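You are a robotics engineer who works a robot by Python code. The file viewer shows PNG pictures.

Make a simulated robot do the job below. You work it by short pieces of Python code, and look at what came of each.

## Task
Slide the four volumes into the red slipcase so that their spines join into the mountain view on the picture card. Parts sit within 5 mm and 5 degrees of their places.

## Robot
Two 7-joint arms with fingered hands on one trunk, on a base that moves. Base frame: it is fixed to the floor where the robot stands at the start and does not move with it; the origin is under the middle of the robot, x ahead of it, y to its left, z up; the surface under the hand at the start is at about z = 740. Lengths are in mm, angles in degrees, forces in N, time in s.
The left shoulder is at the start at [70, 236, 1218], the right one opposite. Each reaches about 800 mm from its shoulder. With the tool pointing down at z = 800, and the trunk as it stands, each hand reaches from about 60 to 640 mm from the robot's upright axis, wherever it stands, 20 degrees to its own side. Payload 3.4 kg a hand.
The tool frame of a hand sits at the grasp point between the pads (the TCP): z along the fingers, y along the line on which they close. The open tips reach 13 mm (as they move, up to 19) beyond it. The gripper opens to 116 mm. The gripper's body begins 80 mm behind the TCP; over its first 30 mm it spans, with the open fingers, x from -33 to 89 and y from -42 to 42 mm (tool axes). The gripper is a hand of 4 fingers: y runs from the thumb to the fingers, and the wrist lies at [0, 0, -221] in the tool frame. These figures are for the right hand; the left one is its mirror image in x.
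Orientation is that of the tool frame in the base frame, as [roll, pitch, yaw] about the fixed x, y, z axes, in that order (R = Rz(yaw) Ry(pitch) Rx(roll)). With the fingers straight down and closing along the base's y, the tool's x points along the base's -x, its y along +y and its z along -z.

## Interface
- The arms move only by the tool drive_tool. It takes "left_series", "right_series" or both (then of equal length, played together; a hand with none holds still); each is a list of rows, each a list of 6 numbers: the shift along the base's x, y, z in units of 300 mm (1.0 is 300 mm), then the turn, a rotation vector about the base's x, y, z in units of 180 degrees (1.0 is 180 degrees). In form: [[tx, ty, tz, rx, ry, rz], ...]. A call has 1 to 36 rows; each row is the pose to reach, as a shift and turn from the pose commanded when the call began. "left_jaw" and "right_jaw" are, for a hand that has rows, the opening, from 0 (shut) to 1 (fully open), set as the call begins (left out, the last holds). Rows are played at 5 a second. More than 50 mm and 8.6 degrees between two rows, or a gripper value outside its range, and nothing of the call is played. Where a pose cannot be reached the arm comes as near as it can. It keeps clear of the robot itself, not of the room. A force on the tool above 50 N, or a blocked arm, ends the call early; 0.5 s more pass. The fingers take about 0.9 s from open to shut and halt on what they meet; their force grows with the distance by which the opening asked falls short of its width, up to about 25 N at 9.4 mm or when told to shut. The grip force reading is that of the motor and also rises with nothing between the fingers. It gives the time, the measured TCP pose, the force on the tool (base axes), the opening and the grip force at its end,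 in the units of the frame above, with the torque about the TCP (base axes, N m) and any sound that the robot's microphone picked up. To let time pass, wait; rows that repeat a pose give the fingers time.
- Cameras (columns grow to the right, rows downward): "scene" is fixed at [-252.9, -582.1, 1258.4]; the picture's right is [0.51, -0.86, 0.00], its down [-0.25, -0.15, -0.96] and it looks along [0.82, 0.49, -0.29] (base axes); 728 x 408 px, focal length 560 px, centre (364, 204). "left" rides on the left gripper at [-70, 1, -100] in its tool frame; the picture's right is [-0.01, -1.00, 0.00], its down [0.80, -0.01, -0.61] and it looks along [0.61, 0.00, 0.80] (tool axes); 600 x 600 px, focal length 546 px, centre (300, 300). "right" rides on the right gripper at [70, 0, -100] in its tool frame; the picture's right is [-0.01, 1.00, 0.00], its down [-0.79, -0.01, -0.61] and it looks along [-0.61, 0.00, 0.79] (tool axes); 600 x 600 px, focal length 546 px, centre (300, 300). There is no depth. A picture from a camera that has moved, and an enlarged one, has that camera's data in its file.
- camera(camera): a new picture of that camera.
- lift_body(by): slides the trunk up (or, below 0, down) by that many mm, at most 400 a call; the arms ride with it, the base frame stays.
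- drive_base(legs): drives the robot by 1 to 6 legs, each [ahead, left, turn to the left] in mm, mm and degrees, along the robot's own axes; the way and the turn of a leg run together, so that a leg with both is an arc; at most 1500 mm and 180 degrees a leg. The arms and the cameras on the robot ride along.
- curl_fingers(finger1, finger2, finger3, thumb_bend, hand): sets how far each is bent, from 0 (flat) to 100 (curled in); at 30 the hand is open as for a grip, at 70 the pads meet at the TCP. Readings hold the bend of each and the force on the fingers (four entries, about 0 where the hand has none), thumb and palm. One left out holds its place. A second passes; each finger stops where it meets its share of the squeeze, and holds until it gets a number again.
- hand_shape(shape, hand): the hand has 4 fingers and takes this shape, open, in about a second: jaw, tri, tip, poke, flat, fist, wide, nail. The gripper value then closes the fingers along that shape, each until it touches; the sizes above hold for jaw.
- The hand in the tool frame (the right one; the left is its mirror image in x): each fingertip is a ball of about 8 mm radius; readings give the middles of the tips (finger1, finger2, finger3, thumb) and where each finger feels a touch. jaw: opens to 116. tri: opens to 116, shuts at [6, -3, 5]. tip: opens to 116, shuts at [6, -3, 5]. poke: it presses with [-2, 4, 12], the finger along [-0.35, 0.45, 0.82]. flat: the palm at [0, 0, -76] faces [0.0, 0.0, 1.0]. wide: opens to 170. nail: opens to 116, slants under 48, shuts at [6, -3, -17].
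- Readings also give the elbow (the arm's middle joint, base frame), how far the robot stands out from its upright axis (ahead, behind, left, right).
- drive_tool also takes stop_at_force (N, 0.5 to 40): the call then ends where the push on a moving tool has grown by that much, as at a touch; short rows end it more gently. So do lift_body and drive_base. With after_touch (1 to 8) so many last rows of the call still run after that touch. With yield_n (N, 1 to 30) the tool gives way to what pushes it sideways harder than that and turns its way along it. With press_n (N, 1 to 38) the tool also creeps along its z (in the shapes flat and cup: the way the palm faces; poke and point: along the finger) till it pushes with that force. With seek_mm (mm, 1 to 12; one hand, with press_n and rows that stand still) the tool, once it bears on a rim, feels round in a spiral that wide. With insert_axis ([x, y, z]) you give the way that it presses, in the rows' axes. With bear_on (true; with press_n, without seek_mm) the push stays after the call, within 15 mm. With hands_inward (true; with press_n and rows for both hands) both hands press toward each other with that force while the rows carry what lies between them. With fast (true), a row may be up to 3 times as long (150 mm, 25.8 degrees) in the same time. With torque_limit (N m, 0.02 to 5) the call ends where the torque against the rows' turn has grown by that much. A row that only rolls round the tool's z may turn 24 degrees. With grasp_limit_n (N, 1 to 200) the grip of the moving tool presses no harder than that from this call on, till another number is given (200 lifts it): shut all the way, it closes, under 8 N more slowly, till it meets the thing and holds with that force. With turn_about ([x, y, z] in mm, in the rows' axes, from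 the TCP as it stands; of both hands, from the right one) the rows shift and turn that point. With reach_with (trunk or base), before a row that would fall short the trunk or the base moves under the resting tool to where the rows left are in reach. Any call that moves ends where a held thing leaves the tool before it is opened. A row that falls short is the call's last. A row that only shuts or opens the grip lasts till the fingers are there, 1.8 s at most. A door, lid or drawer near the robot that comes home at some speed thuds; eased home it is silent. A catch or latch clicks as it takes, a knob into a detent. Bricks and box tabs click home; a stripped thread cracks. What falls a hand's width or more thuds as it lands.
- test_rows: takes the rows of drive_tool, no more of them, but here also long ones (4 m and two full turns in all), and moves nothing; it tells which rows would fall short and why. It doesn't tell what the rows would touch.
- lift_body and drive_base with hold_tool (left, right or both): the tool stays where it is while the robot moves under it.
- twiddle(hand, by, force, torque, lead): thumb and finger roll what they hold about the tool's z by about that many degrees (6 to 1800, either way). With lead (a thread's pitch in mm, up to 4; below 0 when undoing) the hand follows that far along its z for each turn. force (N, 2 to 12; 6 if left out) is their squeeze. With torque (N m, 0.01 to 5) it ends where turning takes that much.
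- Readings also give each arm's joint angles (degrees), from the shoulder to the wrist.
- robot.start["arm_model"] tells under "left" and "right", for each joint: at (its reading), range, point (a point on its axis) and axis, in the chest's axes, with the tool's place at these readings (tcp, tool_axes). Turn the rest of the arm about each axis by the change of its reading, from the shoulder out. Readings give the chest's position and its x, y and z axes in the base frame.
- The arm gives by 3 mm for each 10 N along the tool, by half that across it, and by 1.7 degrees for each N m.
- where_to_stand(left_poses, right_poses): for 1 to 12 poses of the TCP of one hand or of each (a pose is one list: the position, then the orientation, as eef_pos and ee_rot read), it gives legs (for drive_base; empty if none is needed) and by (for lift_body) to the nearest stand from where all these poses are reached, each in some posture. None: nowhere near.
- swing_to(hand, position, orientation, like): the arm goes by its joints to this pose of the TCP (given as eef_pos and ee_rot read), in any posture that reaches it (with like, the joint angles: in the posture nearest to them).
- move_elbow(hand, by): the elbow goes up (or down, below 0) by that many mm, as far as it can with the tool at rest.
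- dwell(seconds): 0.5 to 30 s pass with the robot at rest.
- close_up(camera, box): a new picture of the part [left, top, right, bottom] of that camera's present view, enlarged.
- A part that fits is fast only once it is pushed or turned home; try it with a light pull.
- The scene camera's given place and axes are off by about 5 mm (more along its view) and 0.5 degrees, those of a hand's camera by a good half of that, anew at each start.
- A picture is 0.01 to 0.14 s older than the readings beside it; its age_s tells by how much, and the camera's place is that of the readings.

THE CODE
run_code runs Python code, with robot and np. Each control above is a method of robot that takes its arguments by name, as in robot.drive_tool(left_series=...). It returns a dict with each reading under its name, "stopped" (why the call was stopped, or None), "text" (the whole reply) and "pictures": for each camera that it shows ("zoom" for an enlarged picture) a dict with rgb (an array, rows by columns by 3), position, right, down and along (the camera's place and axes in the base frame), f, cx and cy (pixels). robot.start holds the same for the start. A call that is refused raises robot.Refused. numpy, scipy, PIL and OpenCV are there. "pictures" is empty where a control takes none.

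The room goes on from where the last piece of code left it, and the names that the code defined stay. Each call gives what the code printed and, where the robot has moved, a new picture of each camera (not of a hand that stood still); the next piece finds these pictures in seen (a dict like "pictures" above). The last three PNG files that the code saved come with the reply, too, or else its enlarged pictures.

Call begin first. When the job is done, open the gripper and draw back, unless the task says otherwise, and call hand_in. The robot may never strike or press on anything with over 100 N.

Request:
begin()

```text
The code runs in /workdir/runs/start0.
t: 0.0
left_eef_pos: [394.7, 118.1, 1167.3]
left_ee_rot: [179.9, -0.2, -179.9]
left_wrist_force: [0.4, 0.4, 1.3]
left_moment: [0.02, -0.01, -0.02]
left_width: 115.8
left_grasp_force: 0.1
left_shape: jaw
left_bend: [30.0, 30.0, 30.0, 30.0]
left_finger forces: [0.0, 0.0, 0.0, 0.0, 0.0, 0.0]
left_fingertips: [[-18.9, 65.6, 4.9], [18.2, 66.3, 4.4], [18.9, -66.2, 4.1], [-18.7, -66.2, 4.6]]
left_joint angles: [104.4, 38.9, -74.8, 109.1, -70.7, 108.6, -15.0]
left_elbow: [291.1, 384.8, 1282.5]
right_eef_pos: [396.4, -262.2, 1155.4]
right_ee_rot: [180.0, -0.1, 179.9]
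right_wrist_force: [-0.7, -0.6, 0.2]
right_moment: [0.01, 0.01, 0.02]
right_width: 115.8
right_grasp_force: 0.0
right_shape: jaw
right_bend: [30.0, 30.0, 30.0, 30.0]
right_finger forces: [0.0, 0.0, 0.0, 0.0, 0.1, 0.0]
right_fingertips: [[18.8, 65.8, 5.2], [-19.4, 66.1, 5.3], [-18.6, -65.9, 5.3], [19.4, -66.5, 4.7]]
right_joint angles: [-11.4, 135.0, 25.8, 114.6, -46.2, 79.8, 125.7]
right_elbow: [135.0, -423.9, 1413.9]
trunk travel left (down, up): [-725.0, 215.0]
robot x, y, heading: [0.9, 1.4, -0.1]
stands out: [490.0, 263.0, 452.0, 499.0]
chest position: [2.9, -0.2, 1219.5]
chest axes: [[1.0, 0.0, -0.0023], [0.0, 1.0, 0.0004], [0.0023, -0.0004, 1.0]]
at 0 s; pictures: scene, right, left
```

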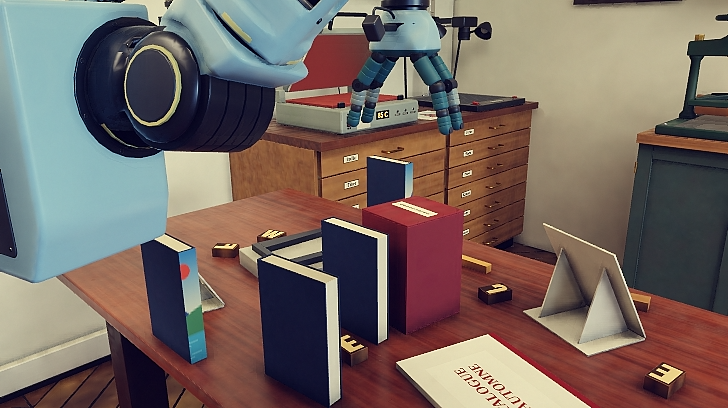

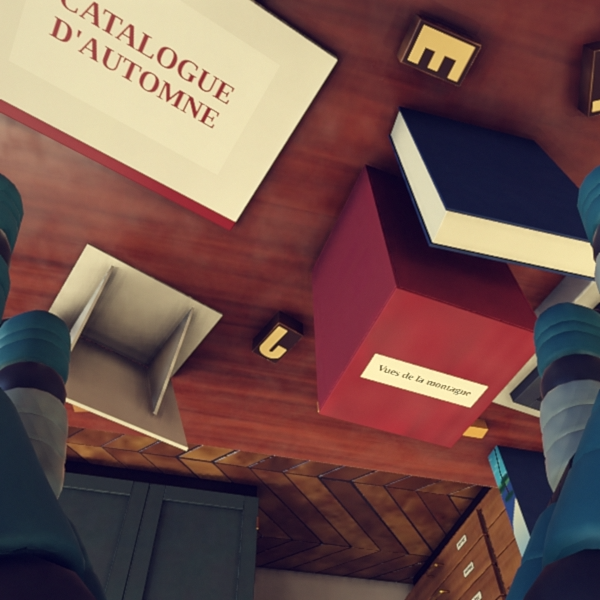

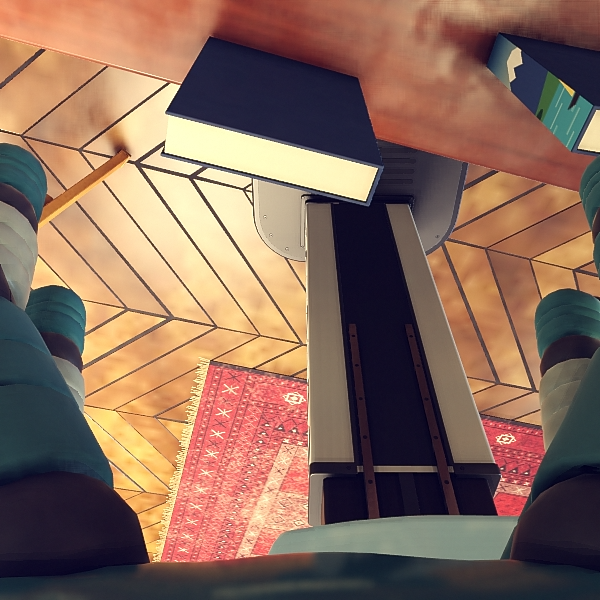

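```python
import json
s=robot.start
print(s.keys())
for k,p in s['pictures'].items():
    print(k,{a:(np.round(b,3).tolist() if a!='rgb' else b.shape) for a,b in p.items()})
print(json.dumps(s['arm_model'],default=lambda o:o.tolist()))
r=robot.close_up(camera='scene',box=[120,140,480,408])
print(r['text'])
r2=robot.close_up(camera='scene',box=[120,220,260,370])
```

```text
dict_keys(['stopped', 'text', 't', 'left_eef_pos', 'left_ee_rot', 'left_wrist_force', 'left_moment', 'left_width', 'left_grasp_force', 'left_shape', 'left_bend', 'left_finger forces', 'left_fingertips', 'left_joint angles', 'left_elbow', 'right_eef_pos', 'right_ee_rot', 'right_wrist_force', 'right_moment', 'right_width', 'right_grasp_force', 'right_shape', 'right_bend', 'right_finger forces', 'right_fingertips', 'right_joint angles', 'right_elbow', 'trunk travel left (down, up)', 'robot x, y, heading', 'stands out', 'chest position', 'chest axes', 'pictures', 'arm_model'])
scene {'position': [-252.9, -582.1, 1258.4], 'right': [0.509, -0.861, 0.0], 'down': [-0.254, -0.15, -0.956], 'along': [0.823, 0.486, -0.295], 'f': 560.5, 'cx': 364.0, 'cy': 204.0, 'age_s': 0.082, 'rgb': (408, 728, 3)}
right {'position': [325.8, -260.7, 1254.7], 'right': [0.008, 1.0, 0.0], 'down': [0.795, -0.007, 0.606], 'along': [0.606, -0.004, -0.795], 'f': 546.2, 'cx': 300.0, 'cy': 300.0, 'age_s': 0.095, 'rgb': (600, 600, 3)}
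left {'position': [462.7, 117.9, 1266.9], 'right': [0.01, -1.0, -0.0], 'down': [-0.795, -0.008, 0.607], 'along': [-0.607, -0.006, -0.795], 'f': 546.2, 'cx': 300.0, 'cy': 300.0, 'age_s': 0.101, 'rgb': (600, 600, 3)}
{"left": {"at": [104.37, 38.87, -74.8, 109.09, -70.67, 108.56, -15.01], "range": [[-66.0, 170.0], [-23.0, 147.0], [-147.0, 147.0], [2.0, 144.0], [-164.0, 164.0], [-115.0, 115.0], [-172.0, 172.0]], "point": [[67.2, 169.7, 0.2], [67.2, 236.6, 0.2], [129.0, 288.1, 16.1], [288.2, 386.7, 65.1], [337.4, 307.8, 105.2], [388.0, 118.9, 171.2], [388.2, 118.9, 116.2]], "axis": [[0.0, -1.0, 0.0004], [-0.2505, 0.0004, 0.9681], [-0.7538, -0.6276, -0.1948], [0.401, -0.2045, -0.8929], [-0.2454, 0.9152, -0.3198], [0.9656, 0.26, 0.0033], [-0.0036, 0.0007, 1.0]], "slides": [false, false, false, false, false, false, false], "tcp": [388.8, 118.7, -50.2], "tool_axes": [[-1.0, -0.0011, -0.0036], [-0.0011, 1.0, -0.0007], [0.0036, -0.0007, -1.0]]}, "right": {"at": [-11.39, 135.01, 25.79, 114.58, -46.21, 79.76, 125.74], "range": [[-66.0, 170.0], [-23.0, 147.0], [-147.0, 147.0], [2.0, 144.0], [-164.0, 164.0], [-115.0, 115.0], [-172.0, 172.0]], "point": [[67.2, -168.7, 0.3], [67.2, -235.6, 0.3], [78.5, -293.6, 57.3], [131.9, -420.1, 193.7], [224.5, -379.1, 196.4], [389.6, -260.7, 160.5], [389.9, -260.7, 105.5]], "axis": [[0.0, -1.0, 0.0004], [-0.9808, 0.0001, 0.1951], [0.138, -0.7068, 0.6939], [-0.3025, 0.637, 0.709], [0.8002, 0.5739, -0.1741], [-0.5831, 0.8124, -0.0028], [0.0046, 0.0, -1.0]], "slides": [false, false, false, false, false, false, false], "tcp": [390.7, -260.7, -60.9], "tool_axes": [[-1.0, 0.0011, -0.0046], [0.0011, 1.0, 0.0], [0.0046, 0.0, -1.0]]}}
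1.52 times; it has an f, cx and cy of its own
at 0 s; pictures: 002_zoom.png, 003_zoom.png
```

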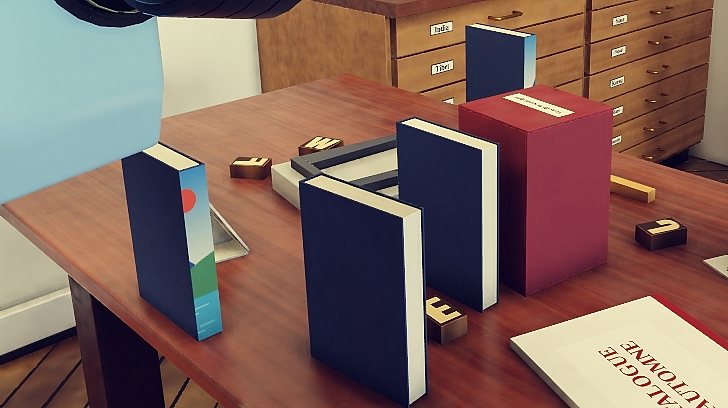

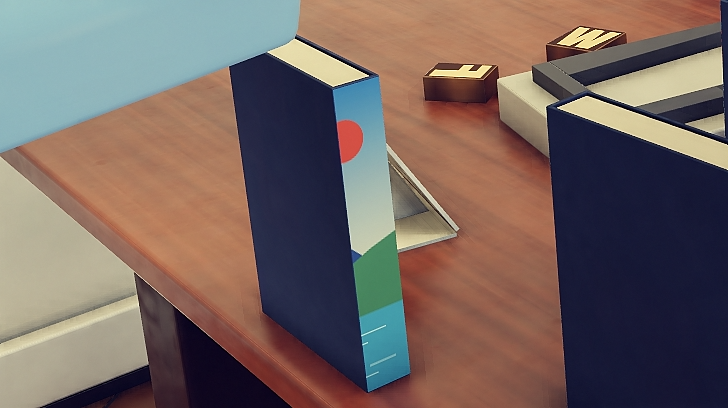

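```python
from scipy.spatial.transform import Rotation as Rot
from PIL import Image, ImageDraw
import cv2
def ray(p,u,v):
    d=np.array(p['along'])+np.array(p['right'])*(u-p['cx'])/p['f']+np.array(p['down'])*(v-p['cy'])/p['f']
    return np.array(p['position'],float),d/np.linalg.norm(d)
def bp(p,u,v,z=740):
    o,d=ray(p,u,v); return o+d*(z-o[2])/d[2]
def proj(p,X):
    d=np.array(X,float)-np.array(p['position'])
    a=d@np.array(p['along'])
    return np.array([p['cx']+p['f']*(d@np.array(p['right']))/a,p['cy']+p['f']*(d@np.array(p['down']))/a])
def tri(obs):
    A=np.zeros((3,3));b=np.zeros(3)
    for p,u,v in obs:
        o,d=ray(p,u,v);M=np.eye(3)-np.outer(d,d);A+=M;b+=M@o
    X=np.linalg.solve(A,b)
    return X,[np.round(proj(p,X)-[u,v],1) for p,u,v in obs]
np.set_printoptions(precision=1,suppress=True)
S0=s['pictures']['scene'];R0=s['pictures']['right'];L0=s['pictures']['left']
for n,(u,v) in dict(A_sp1=(191,363),A_sp2=(207,358),A_far=(152,334),B1=(265,375),B2=(329,407),B3=(341,398),C2=(379,343),C3=(388,338),case1=(406,334),case2=(460,313),stand1=(524,312),stand2=(587,355),stand3=(646,339),small=(224,305),t1=(58,277),t2=(289,189),t3=(728,318),t4=(200,400)).items():
    print(n,bp(S0,u,v))
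for n,(u,v) in dict(case1=(367,166),case2=(313,278),C2=(400,107),C3=(391,133),stand1=(88,244),stand2=(222,315)).items():
    print('R',n,bp(R0,u,v))
print(tri([(S0,406,226),(R0,397,288)]))
print(tri([(S0,463,211),(R0,319,413)]))
print(tri([(S0,379,238),(R0,430,245)]))
```

```text
A_sp1 [290.8  67.4 740. ]
A_sp2 [314.7  55.7 740. ]
A_far [320.5 197.5 740. ]
B1 [326.4 -58.6 740. ]
B2 [ 312.3 -189.5  740. ]
B3 [ 338.6 -193.2  740. ]
C2 [ 500.7 -167.2  740. ]
C3 [ 523.3 -172.8  740. ]
case1 [ 551.8 -194.1  740. ]
case2 [ 674.8 -248.6  740. ]
stand1 [ 741.4 -353.5  740. ]
stand2 [ 644.8 -485.4  740. ]
stand3 [ 751.5 -565.6  740. ]
small [468.2 165.8 740. ]
t1 [379.8 575.4 740. ]
t2 [1212.2  582.4  740. ]
t3 [ 913.8 -691.9  740. ]
t4 [229.2 -17.3 740. ]
R case1 [ 550.7 -195.4  740. ]
R case2 [ 686.7 -248.4  740. ]
R C2 [ 492.5 -168.4  740. ]
R C3 [ 517.2 -174.5  740. ]
R stand1 [ 639.  -495.9  740. ]
R stand2 [ 740.4 -358.2  740. ]
(array([ 550.2, -192.4,  945.4]), [array([ 1.4, -0.2]), array([ 3. , -1.7])])
(array([ 678.1, -245. ,  946.1]), [array([ 1.5, -0.8]), array([ 2.8, -2.5])])
(array([ 522.6, -163.7,  927.7]), [array([ 5.4, -0.4]), array([11.9, -6.3])])
at 0 s; pictures: none, as the robot has not moved
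```

```python
ST={'last':s}
def upd(r):
    ST['last']=r; return r
def pose(h):
    r=ST['last']; return np.array(r[h+'_eef_pos'],float),Rot.from_euler('xyz',r[h+'_ee_rot'],degrees=True).as_matrix()
def eul(R): return Rot.from_matrix(R).as_euler('xyz',degrees=True)
def mkrows(p0,R0_,wps,step=40,dstep=7):
    rows=[];pc,Rc=p0,R0_
    for p,R in wps:
        p=pc if p is None else np.array(p,float); R=Rc if R is None else R
        rv=Rot.from_matrix(R@Rc.T).as_rotvec()
        n=max(1,int(np.ceil(max(np.linalg.norm(p-pc)/step,np.degrees(np.linalg.norm(rv))/dstep))))
        for i in range(1,n+1):
            t=i/n;pi=pc+(p-pc)*t;Ri=Rot.from_rotvec(rv*t).as_matrix()@Rc
            rows.append(list((pi-p0)/300)+list(Rot.from_matrix(Ri@R0_.T).as_rotvec()/np.pi))
        pc,Rc=p,R
    return [[float(x) for x in r] for r in rows]
def brief(r,h):
    print(h,'t',r['t'],'stop',r['stopped'],'pos',r[h+'_eef_pos'],'rot',r[h+'_ee_rot'],'F',r[h+'_wrist_force'],'M',r[h+'_moment'],'w',r[h+'_width'],'g',r[h+'_grasp_force'],'J',r[h+'_joint angles'],'elb',r[h+'_elbow'])
def go(h,p=None,R=None,wps=None,step=40,dstep=7,jaw=None,hold=0,quiet=False,**kw):
    p0,R0_=pose(h)
    rows=mkrows(p0,R0_,wps if wps else [(p,R)],step,dstep)
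    rows+= [rows[-1]]*hold
    assert len(rows)<=36,len(rows)
    a={h+'_series':rows}
    if jaw is not None:a[h+'_jaw']=jaw
    r=upd(robot.drive_tool(**a,**kw))
    if not quiet: brief(r,h)
    return r
def test(h,p=None,R=None,wps=None,step=120,dstep=30):
    p0,R0_=pose(h)
    rows=mkrows(p0,R0_,wps if wps else [(p,R)],step,dstep)
    r=robot.test_rows(**{h+'_series':rows});print(len(rows),r['text']);return r
def Rz(a): return Rot.from_euler('z',a,degrees=True).as_matrix()
def Ry(a): return Rot.from_euler('y',a,degrees=True).as_matrix()
def Rx(a): return Rot.from_euler('x',a,degrees=True).as_matrix()
DOWN=np.diag([-1.,1,-1])
pl,Rl=pose('left')
test('left',wps=[(pl,Rz(90)@Rl),(pl,Rz(179)@Rl)])
test('left',wps=[(pl,Rz(-90)@Rl),(pl,Rz(-179)@Rl)])
```

```text
7 every row is in reach
left fingertips at the last pose, as now bent (base frame): [[373.0, 53.0, 1162.0], [411.0, 52.0, 1162.0], [413.0, 184.0, 1162.0], [375.0, 185.0, 1162.0]]
7 left hand would fall short: row 7 (row 7: joint 6, 7 at its end (1 is at the shoulder); short by 0.0 mm and 20.0 degrees; another posture of the arm reaches the last pose; with reach_with the robot looks for a place from which the rows are in reach)
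left fingertips at the last pose, as now bent (base frame): [[375.0, 52.0, 1162.0], [413.0, 53.0, 1162.0], [411.0, 185.0, 1162.0], [373.0, 184.0, 1162.0]]
at 0 s; pictures: scene
```

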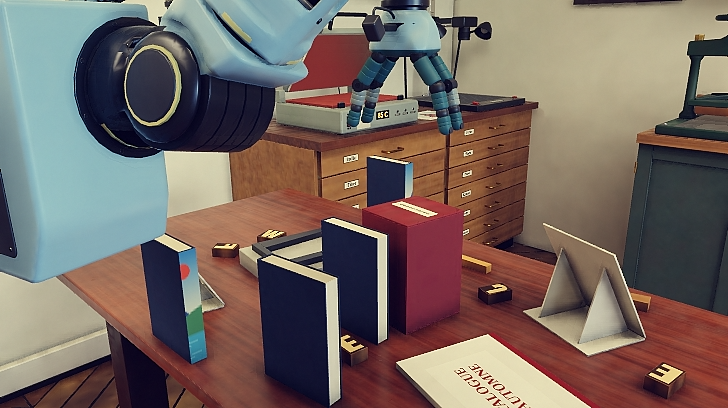

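```python
r=go('left',wps=[(pl,Rz(90)@DOWN),(pl+[0,60,0],Rz(170)@DOWN)],dstep=8)
L1=robot.camera(camera='left')['pictures']['left']
```

```text
left t 6.0 stop None pos [392.4, 177.5, 1165.7] rot [-180.0, 0.4, -10.3] F [0.3, 0.0, 0.5] M [-0.01, 0.01, -0.02] w 115.8 g 0.0 J [128.6, 50.3, -102.0, 112.4, -60.4, 97.8, 141.3] elb [225.6, 427.1, 1336.8]
at 6 s; pictures: scene, left
```

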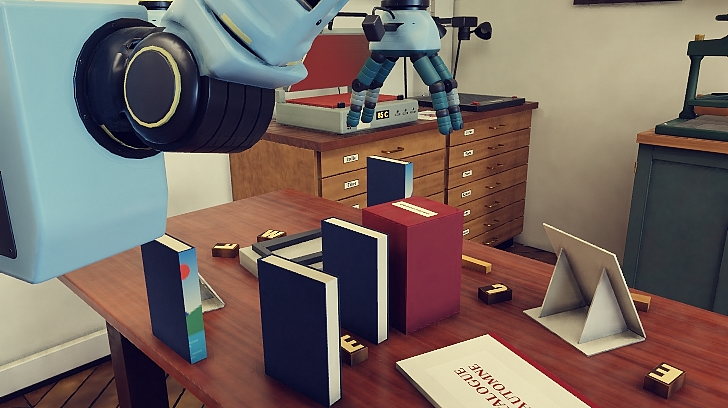

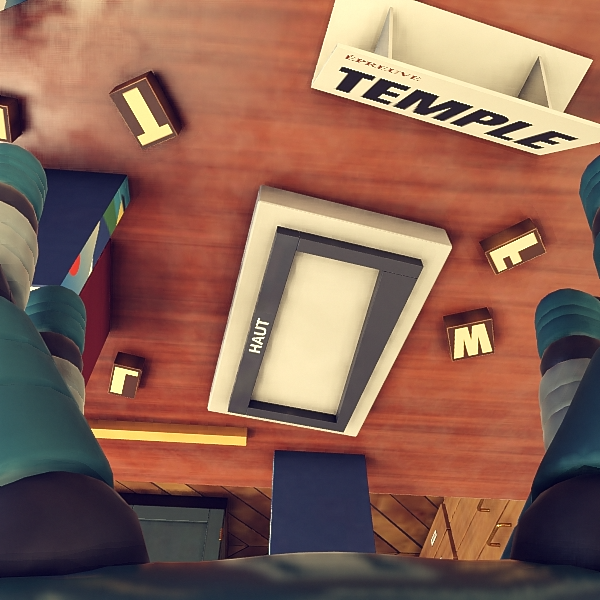

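```python
def cam(c):
    return robot.camera(camera=c)['pictures'][c]
def save(p,name,rot=0,scale=1):
    im=Image.fromarray(np.asarray(p['rgb']).astype(np.uint8))
    if scale!=1: im=im.resize((int(im.width*scale),int(im.height*scale)),Image.LANCZOS)
    if rot: im=im.rotate(rot,expand=True)
    im.save(name)
test('left',[620,200,1170],Rz(90)@DOWN)
r=go('left',[620,200,1170],Rz(90)@DOWN)
L2=cam('left')
```

```text
3 every row is in reach
left fingertips at the last pose, as now bent (base frame): [[555.0, 219.0, 1166.0], [555.0, 181.0, 1166.0], [687.0, 182.0, 1166.0], [687.0, 220.0, 1166.0]]
left t 9.3 stop None pos [622.3, 199.7, 1170.3] rot [-180.0, -0.2, -89.8] F [0.3, 0.2, 0.4] M [0.03, -0.01, 0.0] w 115.8 g 0.2 J [109.8, 8.9, -99.8, 23.9, -75.8, 105.0, 15.4] elb [329.0, 251.8, 1308.4]
at 9 s; pictures: scene, left
```

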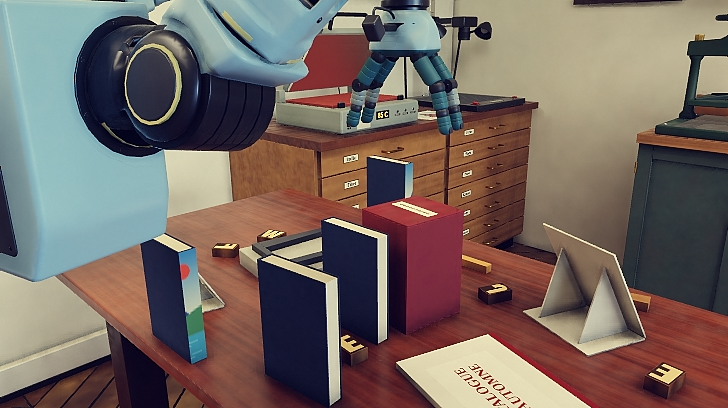

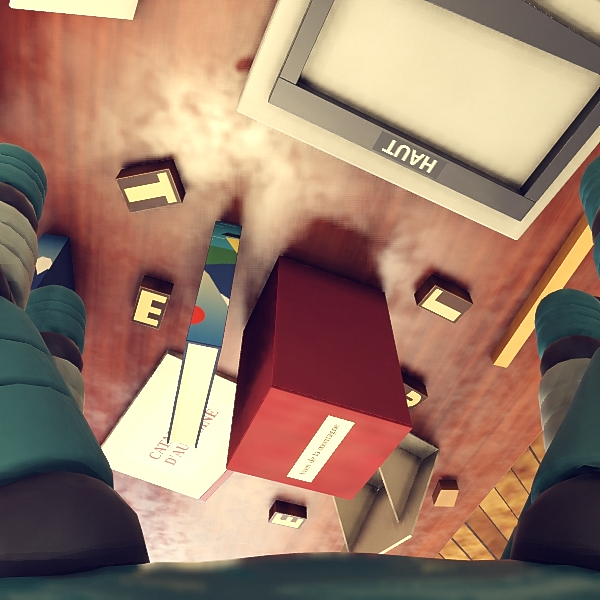

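```python
print('near edge',bp(L0,0,37),bp(L0,190,85),bp(L0,580,190))
print('far edge',bp(L1,100,481),bp(L1,520,501),bp(R0,190,447),bp(R0,490,487),bp(L2,440,555),bp(L2,540,435))
for uv in [(58,277),(100,257),(168,217),(289,189),(340,202),(470,240),(555,266),(728,318),(100,316),(205,406)]: print(uv,bp(S0,*uv))
print('floor: cabinets',bp(S0,523,236,0),bp(S0,485,250,0),bp(S0,620,290,0), 'wall',bp(S0,0,400,0),bp(S0,105,355,0),bp(S0,560,252,0))
# look round with the left hand: camera raised
pl,Rl=pose('left')
Rlook=lambda az,pitch: Rz(az)@Ry(-pitch)@Rz(180)@DOWN   # left cam looks toward azimuth az
for az in (0,45,90): test('left',wps=[([500,250,1300],Rlook(az,35))])
```

```text
near edge [351.4 383.2 740. ] [311.8 219.2 740. ] [ 209. -179.  740.]
far edge [1016.6 -254.3  740. ] [1188.3  413.5  740. ] [ 992.6 -429.8  740. ] [1098.2   38.2  740. ] [ 902.7 -752.3  740. ] [ 993.8 -392.8  740. ]
(58, 277) [379.8 575.4 740. ]
(100, 257) [499.3 598.2 740. ]
(168, 217) [791.5 698.7 740. ]
(289, 189) [1212.2  582.4  740. ]
(340, 202) [1172.6  348.4  740. ]
(470, 240) [1060. -126.  740.]
(555, 266) [ 999.4 -354.4  740. ]
(728, 318) [ 913.8 -691.9  740. ]
(100, 316) [315.1 337.  740. ]
(205, 406) [223.  -33.8 740. ]
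floor: cabinets [3176.1  257.4    0. ] [2819.3  387.8    0. ] [2642.4 -383.4    0. ] wall [ 554.4 1403.5    0. ] [ 930.  1339.3    0. ] [3015.8   -7.5    0. ]
4 every row is in reach
left fingertips at the last pose, as now bent (base frame): [[486.0, 185.0, 1286.0], [517.0, 185.0, 1307.0], [517.0, 317.0, 1308.0], [485.0, 317.0, 1286.0]]
5 every row is in reach
left fingertips at the last pose, as now bent (base frame): [[536.0, 196.0, 1286.0], [558.0, 218.0, 1307.0], [465.0, 311.0, 1308.0], [443.0, 289.0, 1286.0]]
6 left hand would fall short: row 5, 6 (row 5: joint 3, 7 at its end (1 is at the shoulder); short by 4.0 mm and 5.0 degrees; another posture of the arm reaches the last pose; with reach_with the robot looks for a place from which the rows are in reach)
left fingertips at the last pose, as now bent (base frame): [[564.0, 239.0, 1286.0], [564.0, 270.0, 1307.0], [432.0, 269.0, 1308.0], [432.0, 238.0, 1286.0]]
at 9 s; pictures: scene
```

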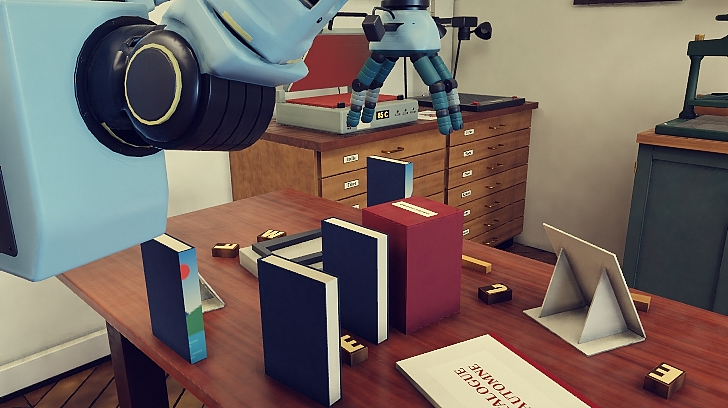

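```python
r=go('left',[500,250,1300],Rlook(45,30),dstep=8)
La=cam('left');save(La,'a.png',180)
r=go('left',[500,250,1300],Rlook(0,30),dstep=8)
Lb=cam('left');save(Lb,'b.png',180)
RlookR=lambda az,pitch: Rz(az)@Ry(-pitch)@DOWN
for az in (-30,-60,-90): test('right',wps=[([450,-350,1300],RlookR(az,30))])
```

```text
left t 14.3 stop None pos [497.9, 250.6, 1303.2] rot [-179.9, -29.9, 45.0] F [-0.5, -0.5, 0.9] M [-0.01, -0.02, -0.01] w 115.8 g 0.1 J [161.3, 27.4, -136.4, 90.0, -62.2, 89.9, 172.0] elb [172.1, 344.9, 1447.5]
left t 16.7 stop None pos [501.2, 250.5, 1297.3] rot [-180.0, -29.9, 0.1] F [-0.1, -0.1, 0.4] M [-0.01, 0.01, 0.01] w 115.8 g 0.0 J [150.7, 51.7, -115.6, 99.2, -72.0, 86.7, 132.9] elb [174.9, 435.4, 1377.3]
2 every row is in reach
right fingertips at the last pose, as now bent (base frame): [[469.0, -285.0, 1286.0], [498.0, -302.0, 1306.0], [432.0, -416.0, 1306.0], [404.0, -400.0, 1286.0]]
3 right hand would fall short: row 3 (row 3: joint 2, 7 at its end (1 is at the shoulder); short by 7.0 mm and 4.0 degrees; another posture of the arm reaches the last pose; with reach_with the robot looks for a place from which the rows are in reach)
right fingertips at the last pose, as now bent (base frame): [[499.0, -304.0, 1286.0], [515.0, -333.0, 1306.0], [401.0, -399.0, 1306.0], [384.0, -370.0, 1286.0]]
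4 right hand would fall short: row 3, 4 (row 3: joint 2, 7 at its end (1 is at the shoulder); short by 26.0 mm and 14.0 degrees; another posture of the arm reaches the last pose; with reach_with the robot looks for a place from which the rows are in reach)
right fingertips at the last pose, as now bent (base frame): [[514.0, -335.0, 1286.0], [515.0, -368.0, 1306.0], [383.0, -368.0, 1306.0], [382.0, -335.0, 1286.0]]
at 17 s; pictures: scene, left, a.png, b.png
```

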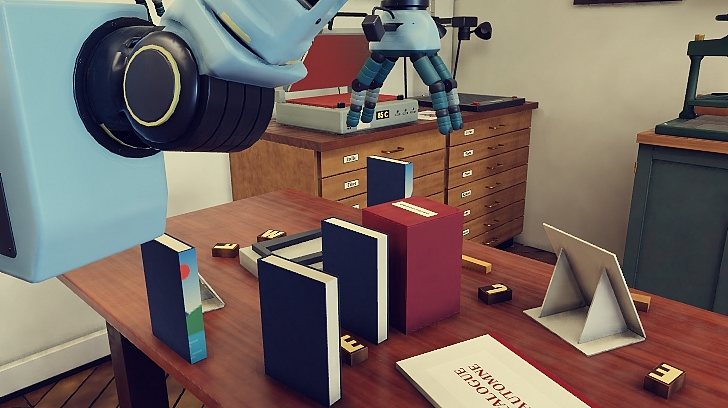

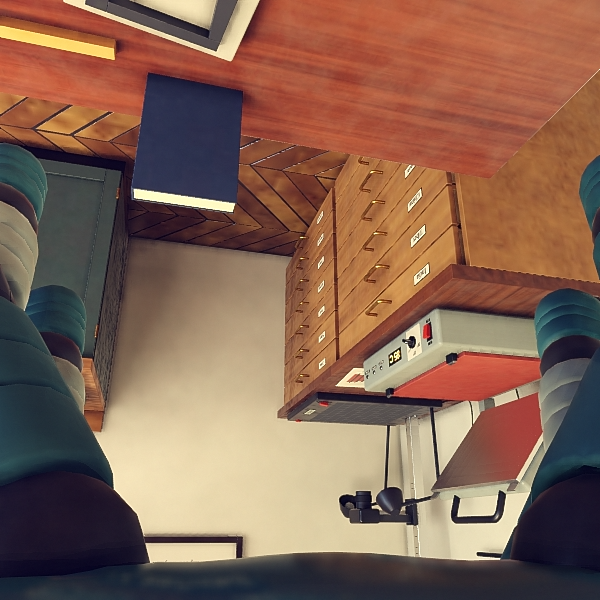

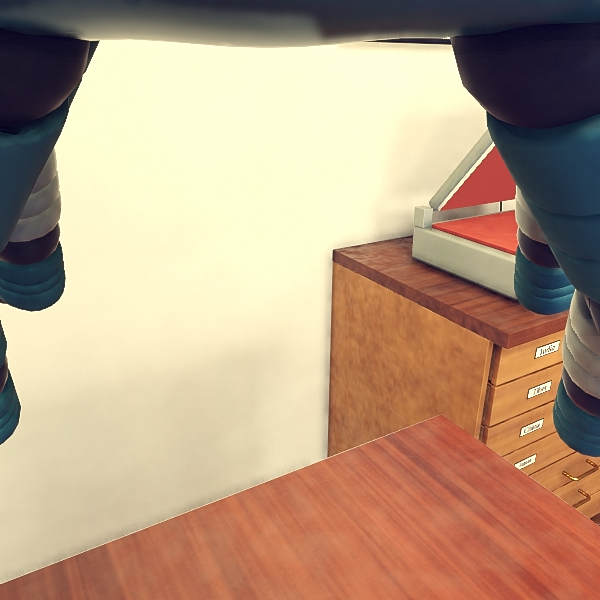

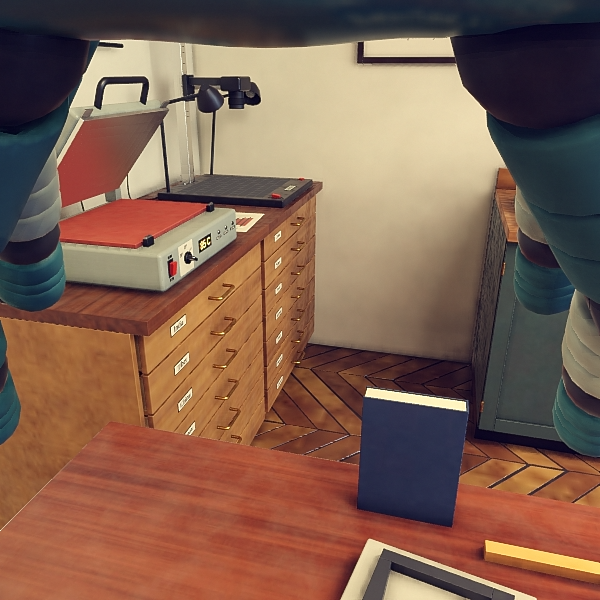

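```python
r=go('right',[450,-350,1300],RlookR(-25,28),dstep=8)
Ra=cam('right');save(Ra,'a.png',180)
r=go('right',[450,-380,1280],RlookR(-52,25),dstep=8)
Rb=cam('right');save(Rb,'b.png',180)
for az in (-75,-100,-130): test('right',wps=[([250,-500,1250],RlookR(az,25))])
```

```text
right t 18.9 stop None pos [447.0, -347.9, 1303.3] rot [-179.8, 28.3, 155.1] F [-0.2, 0.5, 0.0] M [0.01, 0.02, -0.01] w 115.8 g 0.0 J [4.6, 135.6, 23.6, 103.3, -60.2, 82.4, 141.0] elb [77.5, -418.1, 1421.1]
right t 20.3 stop None pos [451.5, -380.6, 1278.3] rot [179.9, 25.1, 127.7] F [0.4, -0.2, -0.5] M [0.01, 0.0, 0.0] w 115.8 g 0.1 J [-3.9, 136.7, 25.0, 99.2, -65.2, 89.8, 165.3] elb [111.8, -412.7, 1423.2]
2 every row is in reach
right fingertips at the last pose, as now bent (base frame): [[310.0, -469.0, 1236.0], [319.0, -502.0, 1252.0], [191.0, -537.0, 1252.0], [182.0, -504.0, 1236.0]]
2 right hand would fall short: row 1, 2 (row 1: joint 2, 7 at its end (1 is at the shoulder); short by 25.0 mm and 5.0 degrees; another posture of the arm reaches the last pose; with reach_with the robot looks for a place from which the rows are in reach)
right fingertips at the last pose, as now bent (base frame): [[318.0, -497.0, 1236.0], [312.0, -531.0, 1252.0], [182.0, -509.0, 1252.0], [188.0, -475.0, 1236.0]]
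3 right hand would fall short: row 1, 2, 3 (row 1: joint 2, 7 at its end (1 is at the shoulder); short by 32.0 mm and 11.0 degrees; another posture of the arm reaches the last pose; with reach_with the robot looks for a place from which the rows are in reach)
right fingertips at the last pose, as now bent (base frame): [[310.0, -531.0, 1236.0], [288.0, -558.0, 1252.0], [187.0, -473.0, 1252.0], [209.0, -447.0, 1236.0]]
at 20 s; pictures: scene, right, a.png, b.png
```

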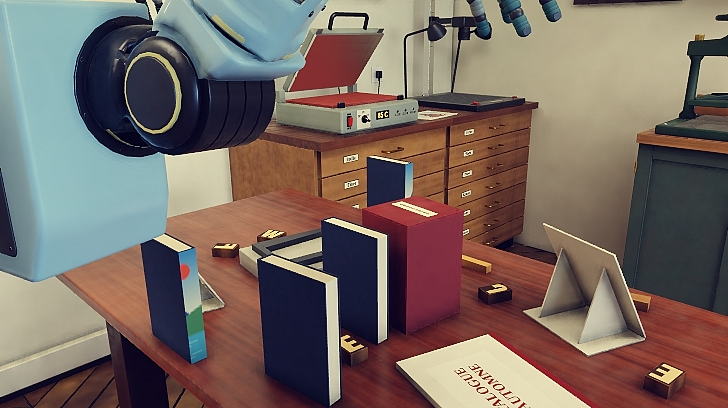

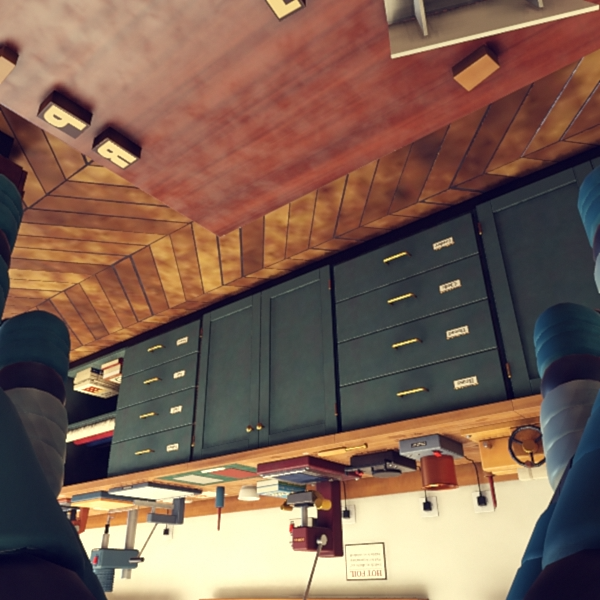

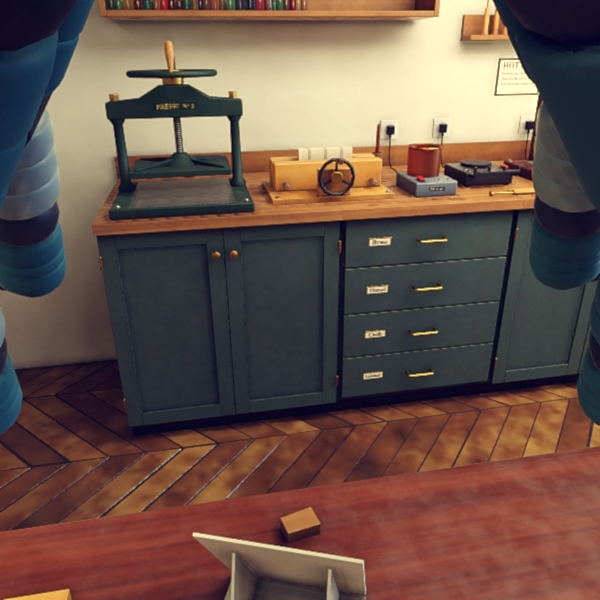

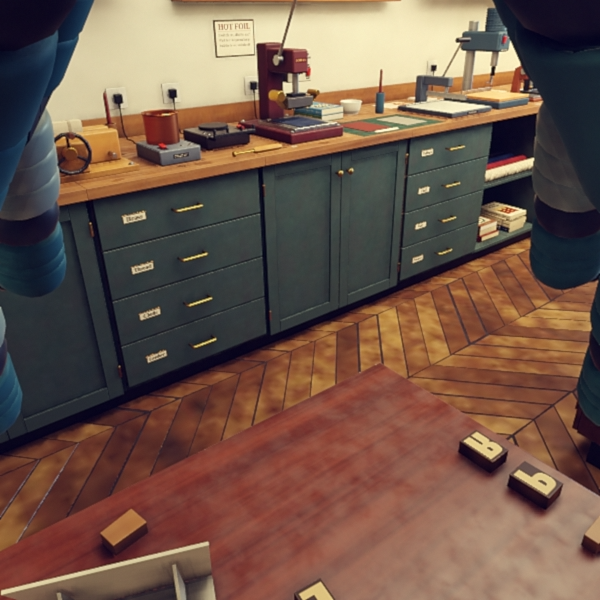

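```python
TA=-14.2
nT=np.array([np.cos(np.radians(TA)),np.sin(np.radians(TA)),0]);tT=np.array([-nT[1],nT[0],0])
nt=lambda X:np.round([X@nT,X@tT,X[2]])
print('corner',nt(bp(Rb,219,235)),nt(bp(Rb,0,104)),nt(bp(Rb,600,50)),nt(bp(Lb,492,177)))
for uv in [(70,366),(200,312),(330,256),(475,200),(600,147)]: print('cab',nt(bp(Rb,*uv,0)))
print('thing',nt(bp(Rb,27,172,0)))
print('drawers',nt(bp(Lb,347,160,0)),nt(bp(Lb,290,255,0)), 'green left',nt(bp(Lb,127,165,0)))
r=go('right',[250,-500,1250],RlookR(-75,25),dstep=8)
Rc=cam('right');save(Rc,'a.png',180)
r=upd(robot.swing_to(hand='right',position=[100,-560,1250],orientation=list(eul(RlookR(-110,25)))));brief(r,'right')
Rd=cam('right');save(Rd,'b.png',180)
```

```text
corner [1040. -852.  740.] [ 623. -858.  740.] [1052. -181.  740.] [1050.  905.  740.]
cab [ 2244. -3596.     0.]
cab [ 2233. -2288.     0.]
cab [ 2211. -1395.     0.]
cab [2233. -711.    0.]
cab [2222. -256.    0.]
thing [ 1054. -1921.     0.]
drawers [1991.  975.    0.] [2841.  954.    0.] green left [2252.  131.    0.]
right t 22.2 stop None pos [251.5, -499.5, 1250.4] rot [179.6, 24.8, 105.1] F [0.4, 0.2, 0.6] M [0.0, -0.01, 0.03] w 115.8 g 0.1 J [53.1, 135.7, -22.2, 122.7, -70.6, 100.4, 168.1] elb [-62.7, -435.6, 1352.4]
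Traceback (most recent call last):
  File "code9", line 11, in <module>
    r=upd(robot.swing_to(hand='right',position=[100,-560,1250],orientation=list(eul(RlookR(-110,25)))));brief(r,'right')
          ~~~~~~~~~~~~~~^^^^^^^^^^^^^^^^^^^^^^^^^^^^^^^^^^^^^^^^^^^^^^^^^^^^^^^^^^^^^^^^^^^^^^^^^^^^^^
Refused: it found no way there; nothing moved
at 22 s; pictures: scene, right, a.png
```

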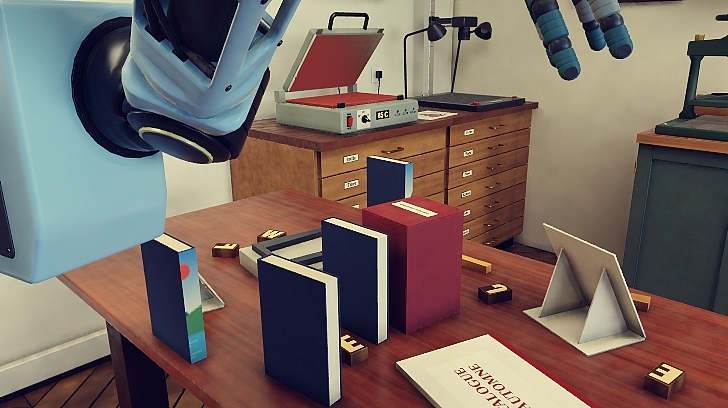

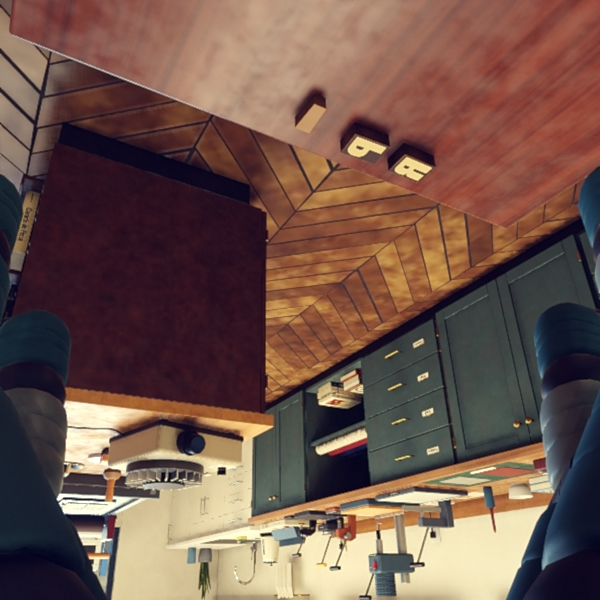

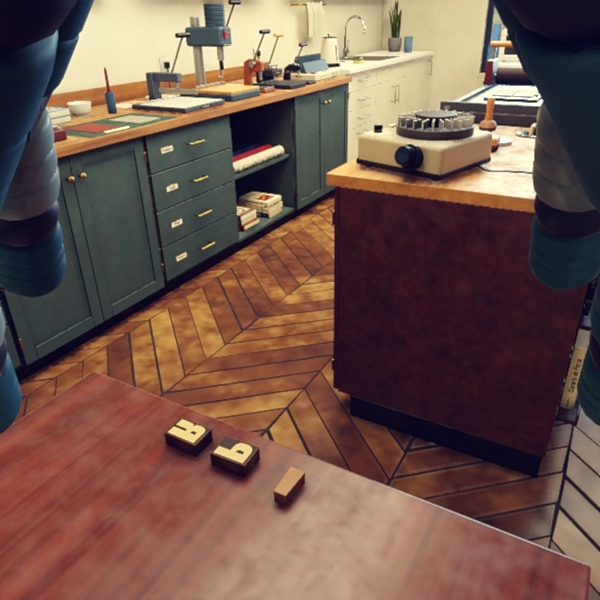

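```python
print('island',nt(bp(Rc,63,124,0)),nt(bp(Rc,250,186,0)),'table corner',nt(bp(Rc,10,33)),nt(bp(Rc,505,227)))
def ortho(p,z=740,n=(200,1100),t=(-900,950),res=1.5):
    N,T=np.meshgrid(np.arange(n[1],n[0],-res),np.arange(t[1],t[0],-res),indexing='ij')
    X=N[...,None]*nT+T[...,None]*tT+np.array([0,0,z])
    d=X-np.array(p['position']);a=d@np.array(p['along'])
    u=p['cx']+p['f']*(d@np.array(p['right']))/a;v=p['cy']+p['f']*(d@np.array(p['down']))/a
    u[a<=0]=-10
    return cv2.remap(np.asarray(p['rgb']).astype(np.uint8),(u-.5).astype(np.float32),(v-.5).astype(np.float32),cv2.INTER_LINEAR)
def handmask(p):
    q=dict(p);m=np.ones((600,600,3),np.uint8)*255
    m[140:,:50]=0;m[280:,:90]=0;m[440:,:155]=0;m[140:,575:]=0;m[280:,530:]=0;m[460:,495:]=0;m[545:]=0
    q['rgb']=m;return q
def mosaic(ps,name,n=(200,1100),t=(-900,950),res=1.5):
    out=None
    for p in ps:
        o=ortho(p,740,n,t,res);m=ortho(handmask(p),740,n,t,res)>250
        out=o*m if out is None else np.where(m,o,out)
    im=Image.fromarray(out.astype(np.uint8));d=ImageDraw.Draw(im)
    for k in range(n[0],n[1],100):
        y=(n[1]-k)/res;d.line([(0,y),(im.width,y)],fill=(255,255,255),width=1);d.text((2,y-10),str(k))
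    for k in range(-900,1000,100):
        x=(t[1]-k)/res;d.line([(x,0),(x,im.height)],fill=(255,255,255),width=1);d.text((x+2,2),str(k))
    im.save(name)
mosaic([La,Lb,Ra,Rb,Rc,L0,R0,L1,L2],'a.png')
```

```text
island [  289. -1795.     0.] [  934. -1789.     0.] table corner [ 229. -850.  740.] [1033. -852.  740.]
at 22 s; pictures: a.png
```

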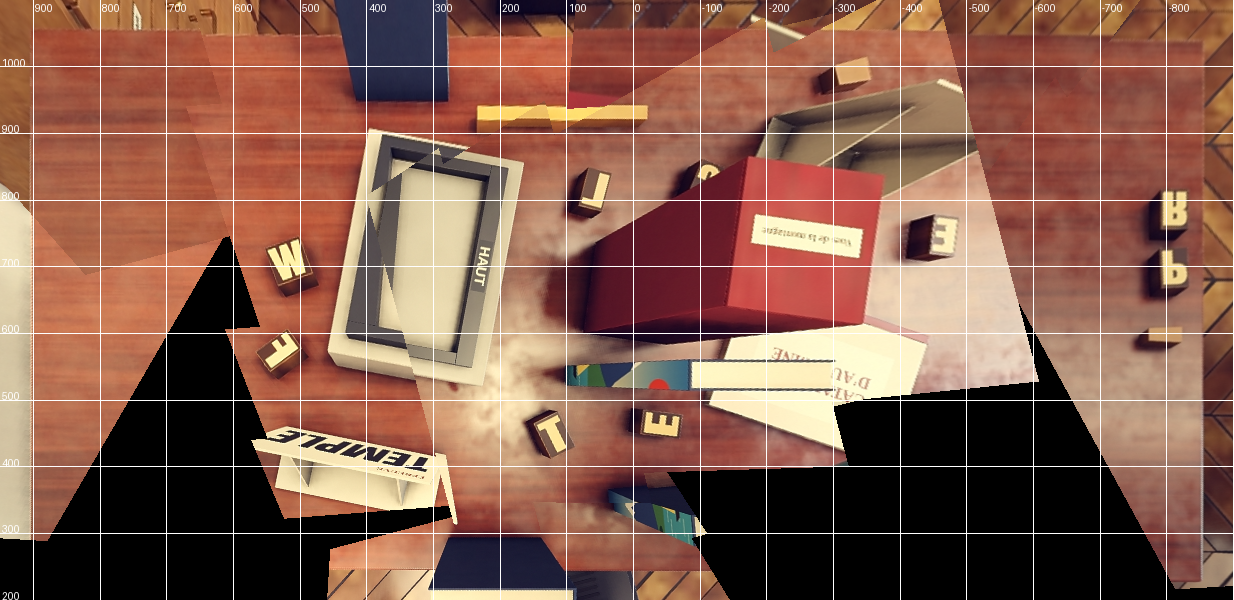

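```python
test('left',[350,300,1130],Rlook(-100,0))
test('right',wps=[([350,-400,1200],RlookR(0,0)),([330,-330,1130],RlookR(76,0))])
r=go('left',wps=[([420,280,1200],Rlook(-50,10)),([350,300,1130],Rlook(-104,0))],dstep=8)
L3=cam('left')
r=go('right',wps=[([350,-400,1200],RlookR(0,0)),([330,-330,1130],RlookR(76,0))],dstep=8)
R3=cam('right')
```

```text
4 every row is in reach
left fingertips at the last pose, as now bent (base frame): [[287.0, 330.0, 1125.0], [281.0, 293.0, 1125.0], [411.0, 270.0, 1125.0], [417.0, 307.0, 1125.0]]
6 every row is in reach
right fingertips at the last pose, as now bent (base frame): [[260.0, -334.0, 1123.0], [269.0, -297.0, 1123.0], [397.0, -329.0, 1124.0], [388.0, -366.0, 1124.0]]
left t 25.7 stop None pos [348.2, 299.7, 1130.7] rot [180.0, 0.0, -104.0] F [-0.2, -0.7, 0.4] M [0.01, 0.03, -0.01] w 115.8 g 0.0 J [137.6, 78.8, -113.1, 125.9, -68.6, 103.9, 34.0] elb [129.4, 497.1, 1268.9]
right t 30.3 stop None pos [328.5, -330.3, 1131.4] rot [-179.8, 0.0, -104.0] F [-0.3, -0.8, 0.6] M [0.02, -0.04, 0.0] w 115.8 g 0.0 J [14.3, 103.8, 8.7, 128.4, -65.0, 99.1, 53.7] elb [78.1, -502.0, 1292.6]
at 30 s; pictures: scene, right, left
```

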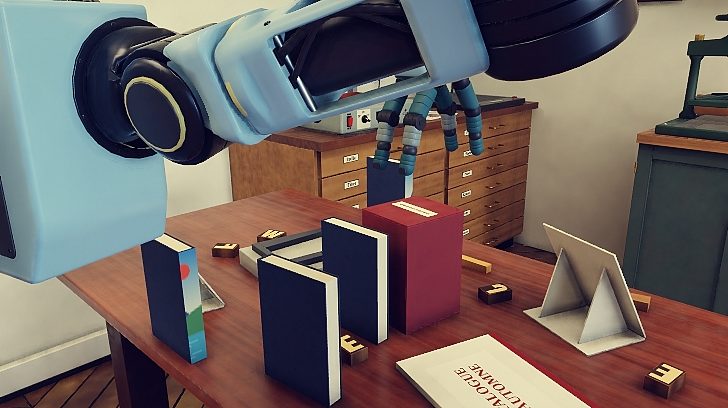

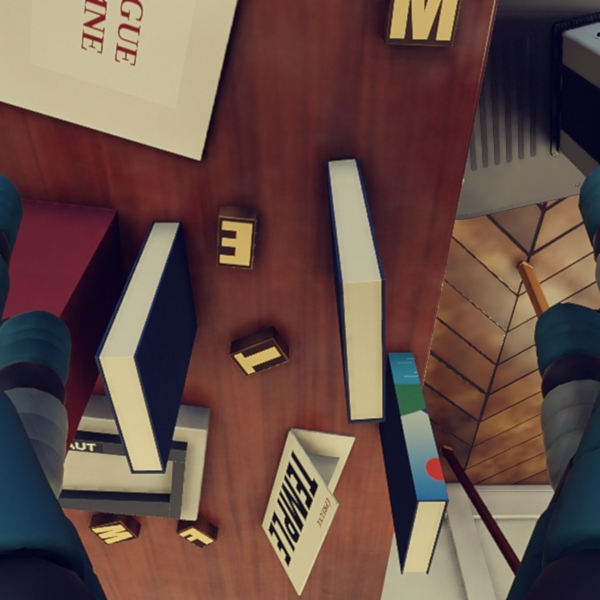

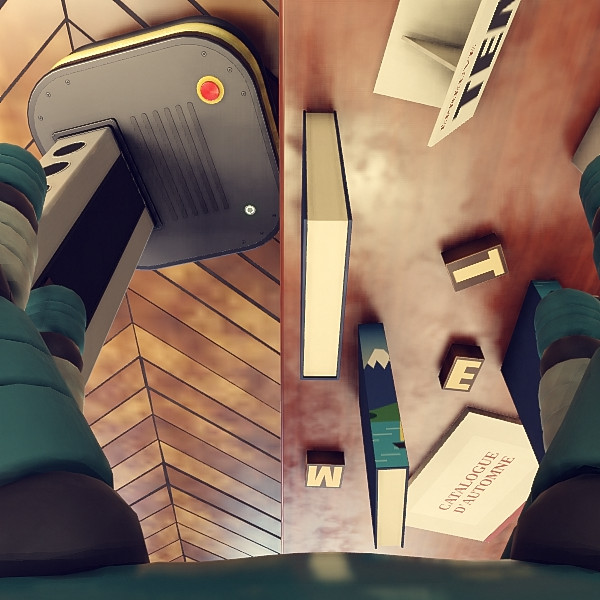

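```python
def T(obs,name=''):
    X,e=tri(obs);print(name,X,nt(X),e);return X
A_=[T([(L3,303,220),(R3,429,573)],'A'),T([(L3,352,220),(R3,402,573)]),T([(L3,301,378),(R3,448,501)]),T([(L3,339,379),(R3,416,500)])]
B_=[T([(L3,375,548),(R3,385,281)],'B'),T([(L3,404,548),(R3,341,281)]),T([(L3,374,468),(R3,385,421)]),T([(L3,408,468),(R3,349,421)])]
C_=[T([(L2,168,442),(R3,138,357)],'C'),T([(L2,198,447),(R3,96,357)]),T([(L2,186,344),(R3,166,473)]),T([(L2,222,347),(R3,131,472)])]
for nm,Q in zip('ABC',(A_,B_,C_)):
    f=(Q[0]+Q[1])/2;sp=(Q[2]+Q[3])/2;d=sp-f
    print(nm,'centre',(f+sp)/2,'spine az',np.degrees(np.arctan2(d[1],d[0])),'W',np.linalg.norm(d),'T',np.linalg.norm(Q[0]-Q[1]),np.linalg.norm(Q[2]-Q[3]))
T([(L3,303,112),(S0,152,334)],'A foot')
T([(R3,329,160),(S0,341,398)],'B foot');T([(R3,356,158),(S0,329,407)],'B foot')
print(bp(L3,303,112),bp(L3,336,112),bp(R3,329,160),bp(R3,356,158),bp(L3,359,324),bp(L3,384,323),bp(R3,388,353),bp(R3,414,353))
```

```text
A [325.5 210.7 938.6] [264. 284. 939.] [array([-2.5,  0.4]), array([-1.5, -0. ])]
 [354.1 203.9 938.6] [293. 285. 939.] [array([-3. ,  0.4]), array([-1.7,  0.2])]
 [293.1  79.  938.6] [265. 148. 939.] [array([-1.9,  0.4]), array([-1.6, -0.1])]
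 [321.3  71.  938.2] [294. 148. 938.] [array([-1.3,  0.1]), array([-1.,  0.])]
B [ 310.  -182.9  937.4] [ 345. -101.  937.] [array([-1.3,  0.1]), array([-2. ,  0.3])]
 [ 338.7 -189.8  937.2] [ 375. -101.  937.] [array([-1.9, -0. ]), array([-2.8,  0.5])]
 [330.9 -45.8 938. ] [332.  37. 938.] [array([-0.3, -0.1]), array([-0.3,  0. ])]
 [359.7 -52.8 937.9] [362.  37. 938.] [array([-0.8, -0.1]), array([-0.8,  0.2])]
C [ 497.3 -160.1  937.1] [521. -33. 937.] [array([-1.6, -0.8]), array([-2.4,  0. ])]
 [ 526.2 -167.6  937.3] [551. -33. 937.] [array([-0.7, -0.4]), array([-1.2,  0.1])]
 [529.9 -28.9 941.2] [521. 102. 941.] [array([-2.2, -1. ]), array([-2.3,  0. ])]
 [559.7 -34.6 938.9] [551. 104. 939.] [array([-0.6, -0.3]), array([-0.6,  0.1])]
A centre [323.5 141.2 938.5] spine az -103.82702769207498 W 136.2582987317354 T 29.386416213942496 29.32282069943585
B centre [ 334.8 -117.8  937.6] spine az 81.30418603926303 W 138.66555536455746 T 29.510109599995936 29.58062710059146
C centre [528.3 -97.8 938.6] spine az 75.94615569386877 W 136.19221327786718 T 29.934430343024456 30.44326172386111
A foot [327.3 207.1 733.7] [266. 281. 734.] [array([0.3, 0. ]), array([-0.2,  0. ])]
B foot [ 337.1 -192.7  741.4] [ 374. -104.  741.] [array([-0.7, -1.3]), array([-0.8, -0.4])]
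B foot [ 312.2 -188.   740.3] [ 349. -106.  740.] [array([-0.7, -1.4]), array([-0.9, -0.5])]
[327.5 209.3 740. ] [356.2 202.4 740. ] [ 336.9 -190.7  740. ] [ 311.8 -186.3  740. ] [334.7 -46.9 740. ] [363.4 -52.2 740. ] [321.3  68.3 740. ] [290.6  76.1 740. ]
at 30 s; pictures: none, as the robot has not moved
```

```python
def zoom(c,box):
    return robot.close_up(camera=c,box=[int(b) for b in box])['pictures']['zoom']
r=go('right',[400,-330,1080],RlookR(35,0),jaw=30/116,hold=3)
print(r['right_fingertips'],r['right_bend'])
u=proj(S0,pose('right')[0]);print(u)
z1=zoom('scene',[u[0]-120,u[1]-130,u[0]+120,u[1]+30]);save(z1,'a.png')
r=go('right',[400,-330,1080],RlookR(35,0),jaw=50/116,hold=3)
print(r['right_fingertips'],r['right_bend'])
z2=zoom('scene',[u[0]-120,u[1]-130,u[0]+120,u[1]+30]);save(z2,'b.png')
```

```text
right t 32.6 stop None pos [401.2, -328.9, 1078.2] rot [179.9, 0.1, -144.8] F [0.2, -0.6, -0.2] M [0.0, 0.01, -0.03] w 29.3 g 0.0 J [-13.3, 121.4, 15.6, 117.0, -62.1, 76.6, 86.5] elb [134.1, -465.9, 1357.5]
[[19.0, 23.3, 4.5], [-18.7, 23.0, 5.4], [-19.5, -23.5, 5.5], [18.6, -22.8, 4.8]] [60.0, 60.0, 60.0, 60.0]
[454.  178.9]
right t 33.5 stop None pos [398.9, -330.2, 1080.6] rot [179.9, 0.1, -144.8] F [0.0, -0.1, 0.3] M [-0.01, 0.02, 0.02] w 49.0 g 0.2 J [-12.5, 121.0, 15.3, 117.1, -62.1, 77.2, 86.3] elb [126.0, -464.8, 1355.7]
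[[18.9, 33.0, 5.6], [-19.3, 32.5, 4.5], [-19.1, -32.9, 4.6], [19.4, -33.0, 4.6]] [53.0, 53.0, 53.0, 53.0]
at 34 s; pictures: scene, right, a.png, b.png
```

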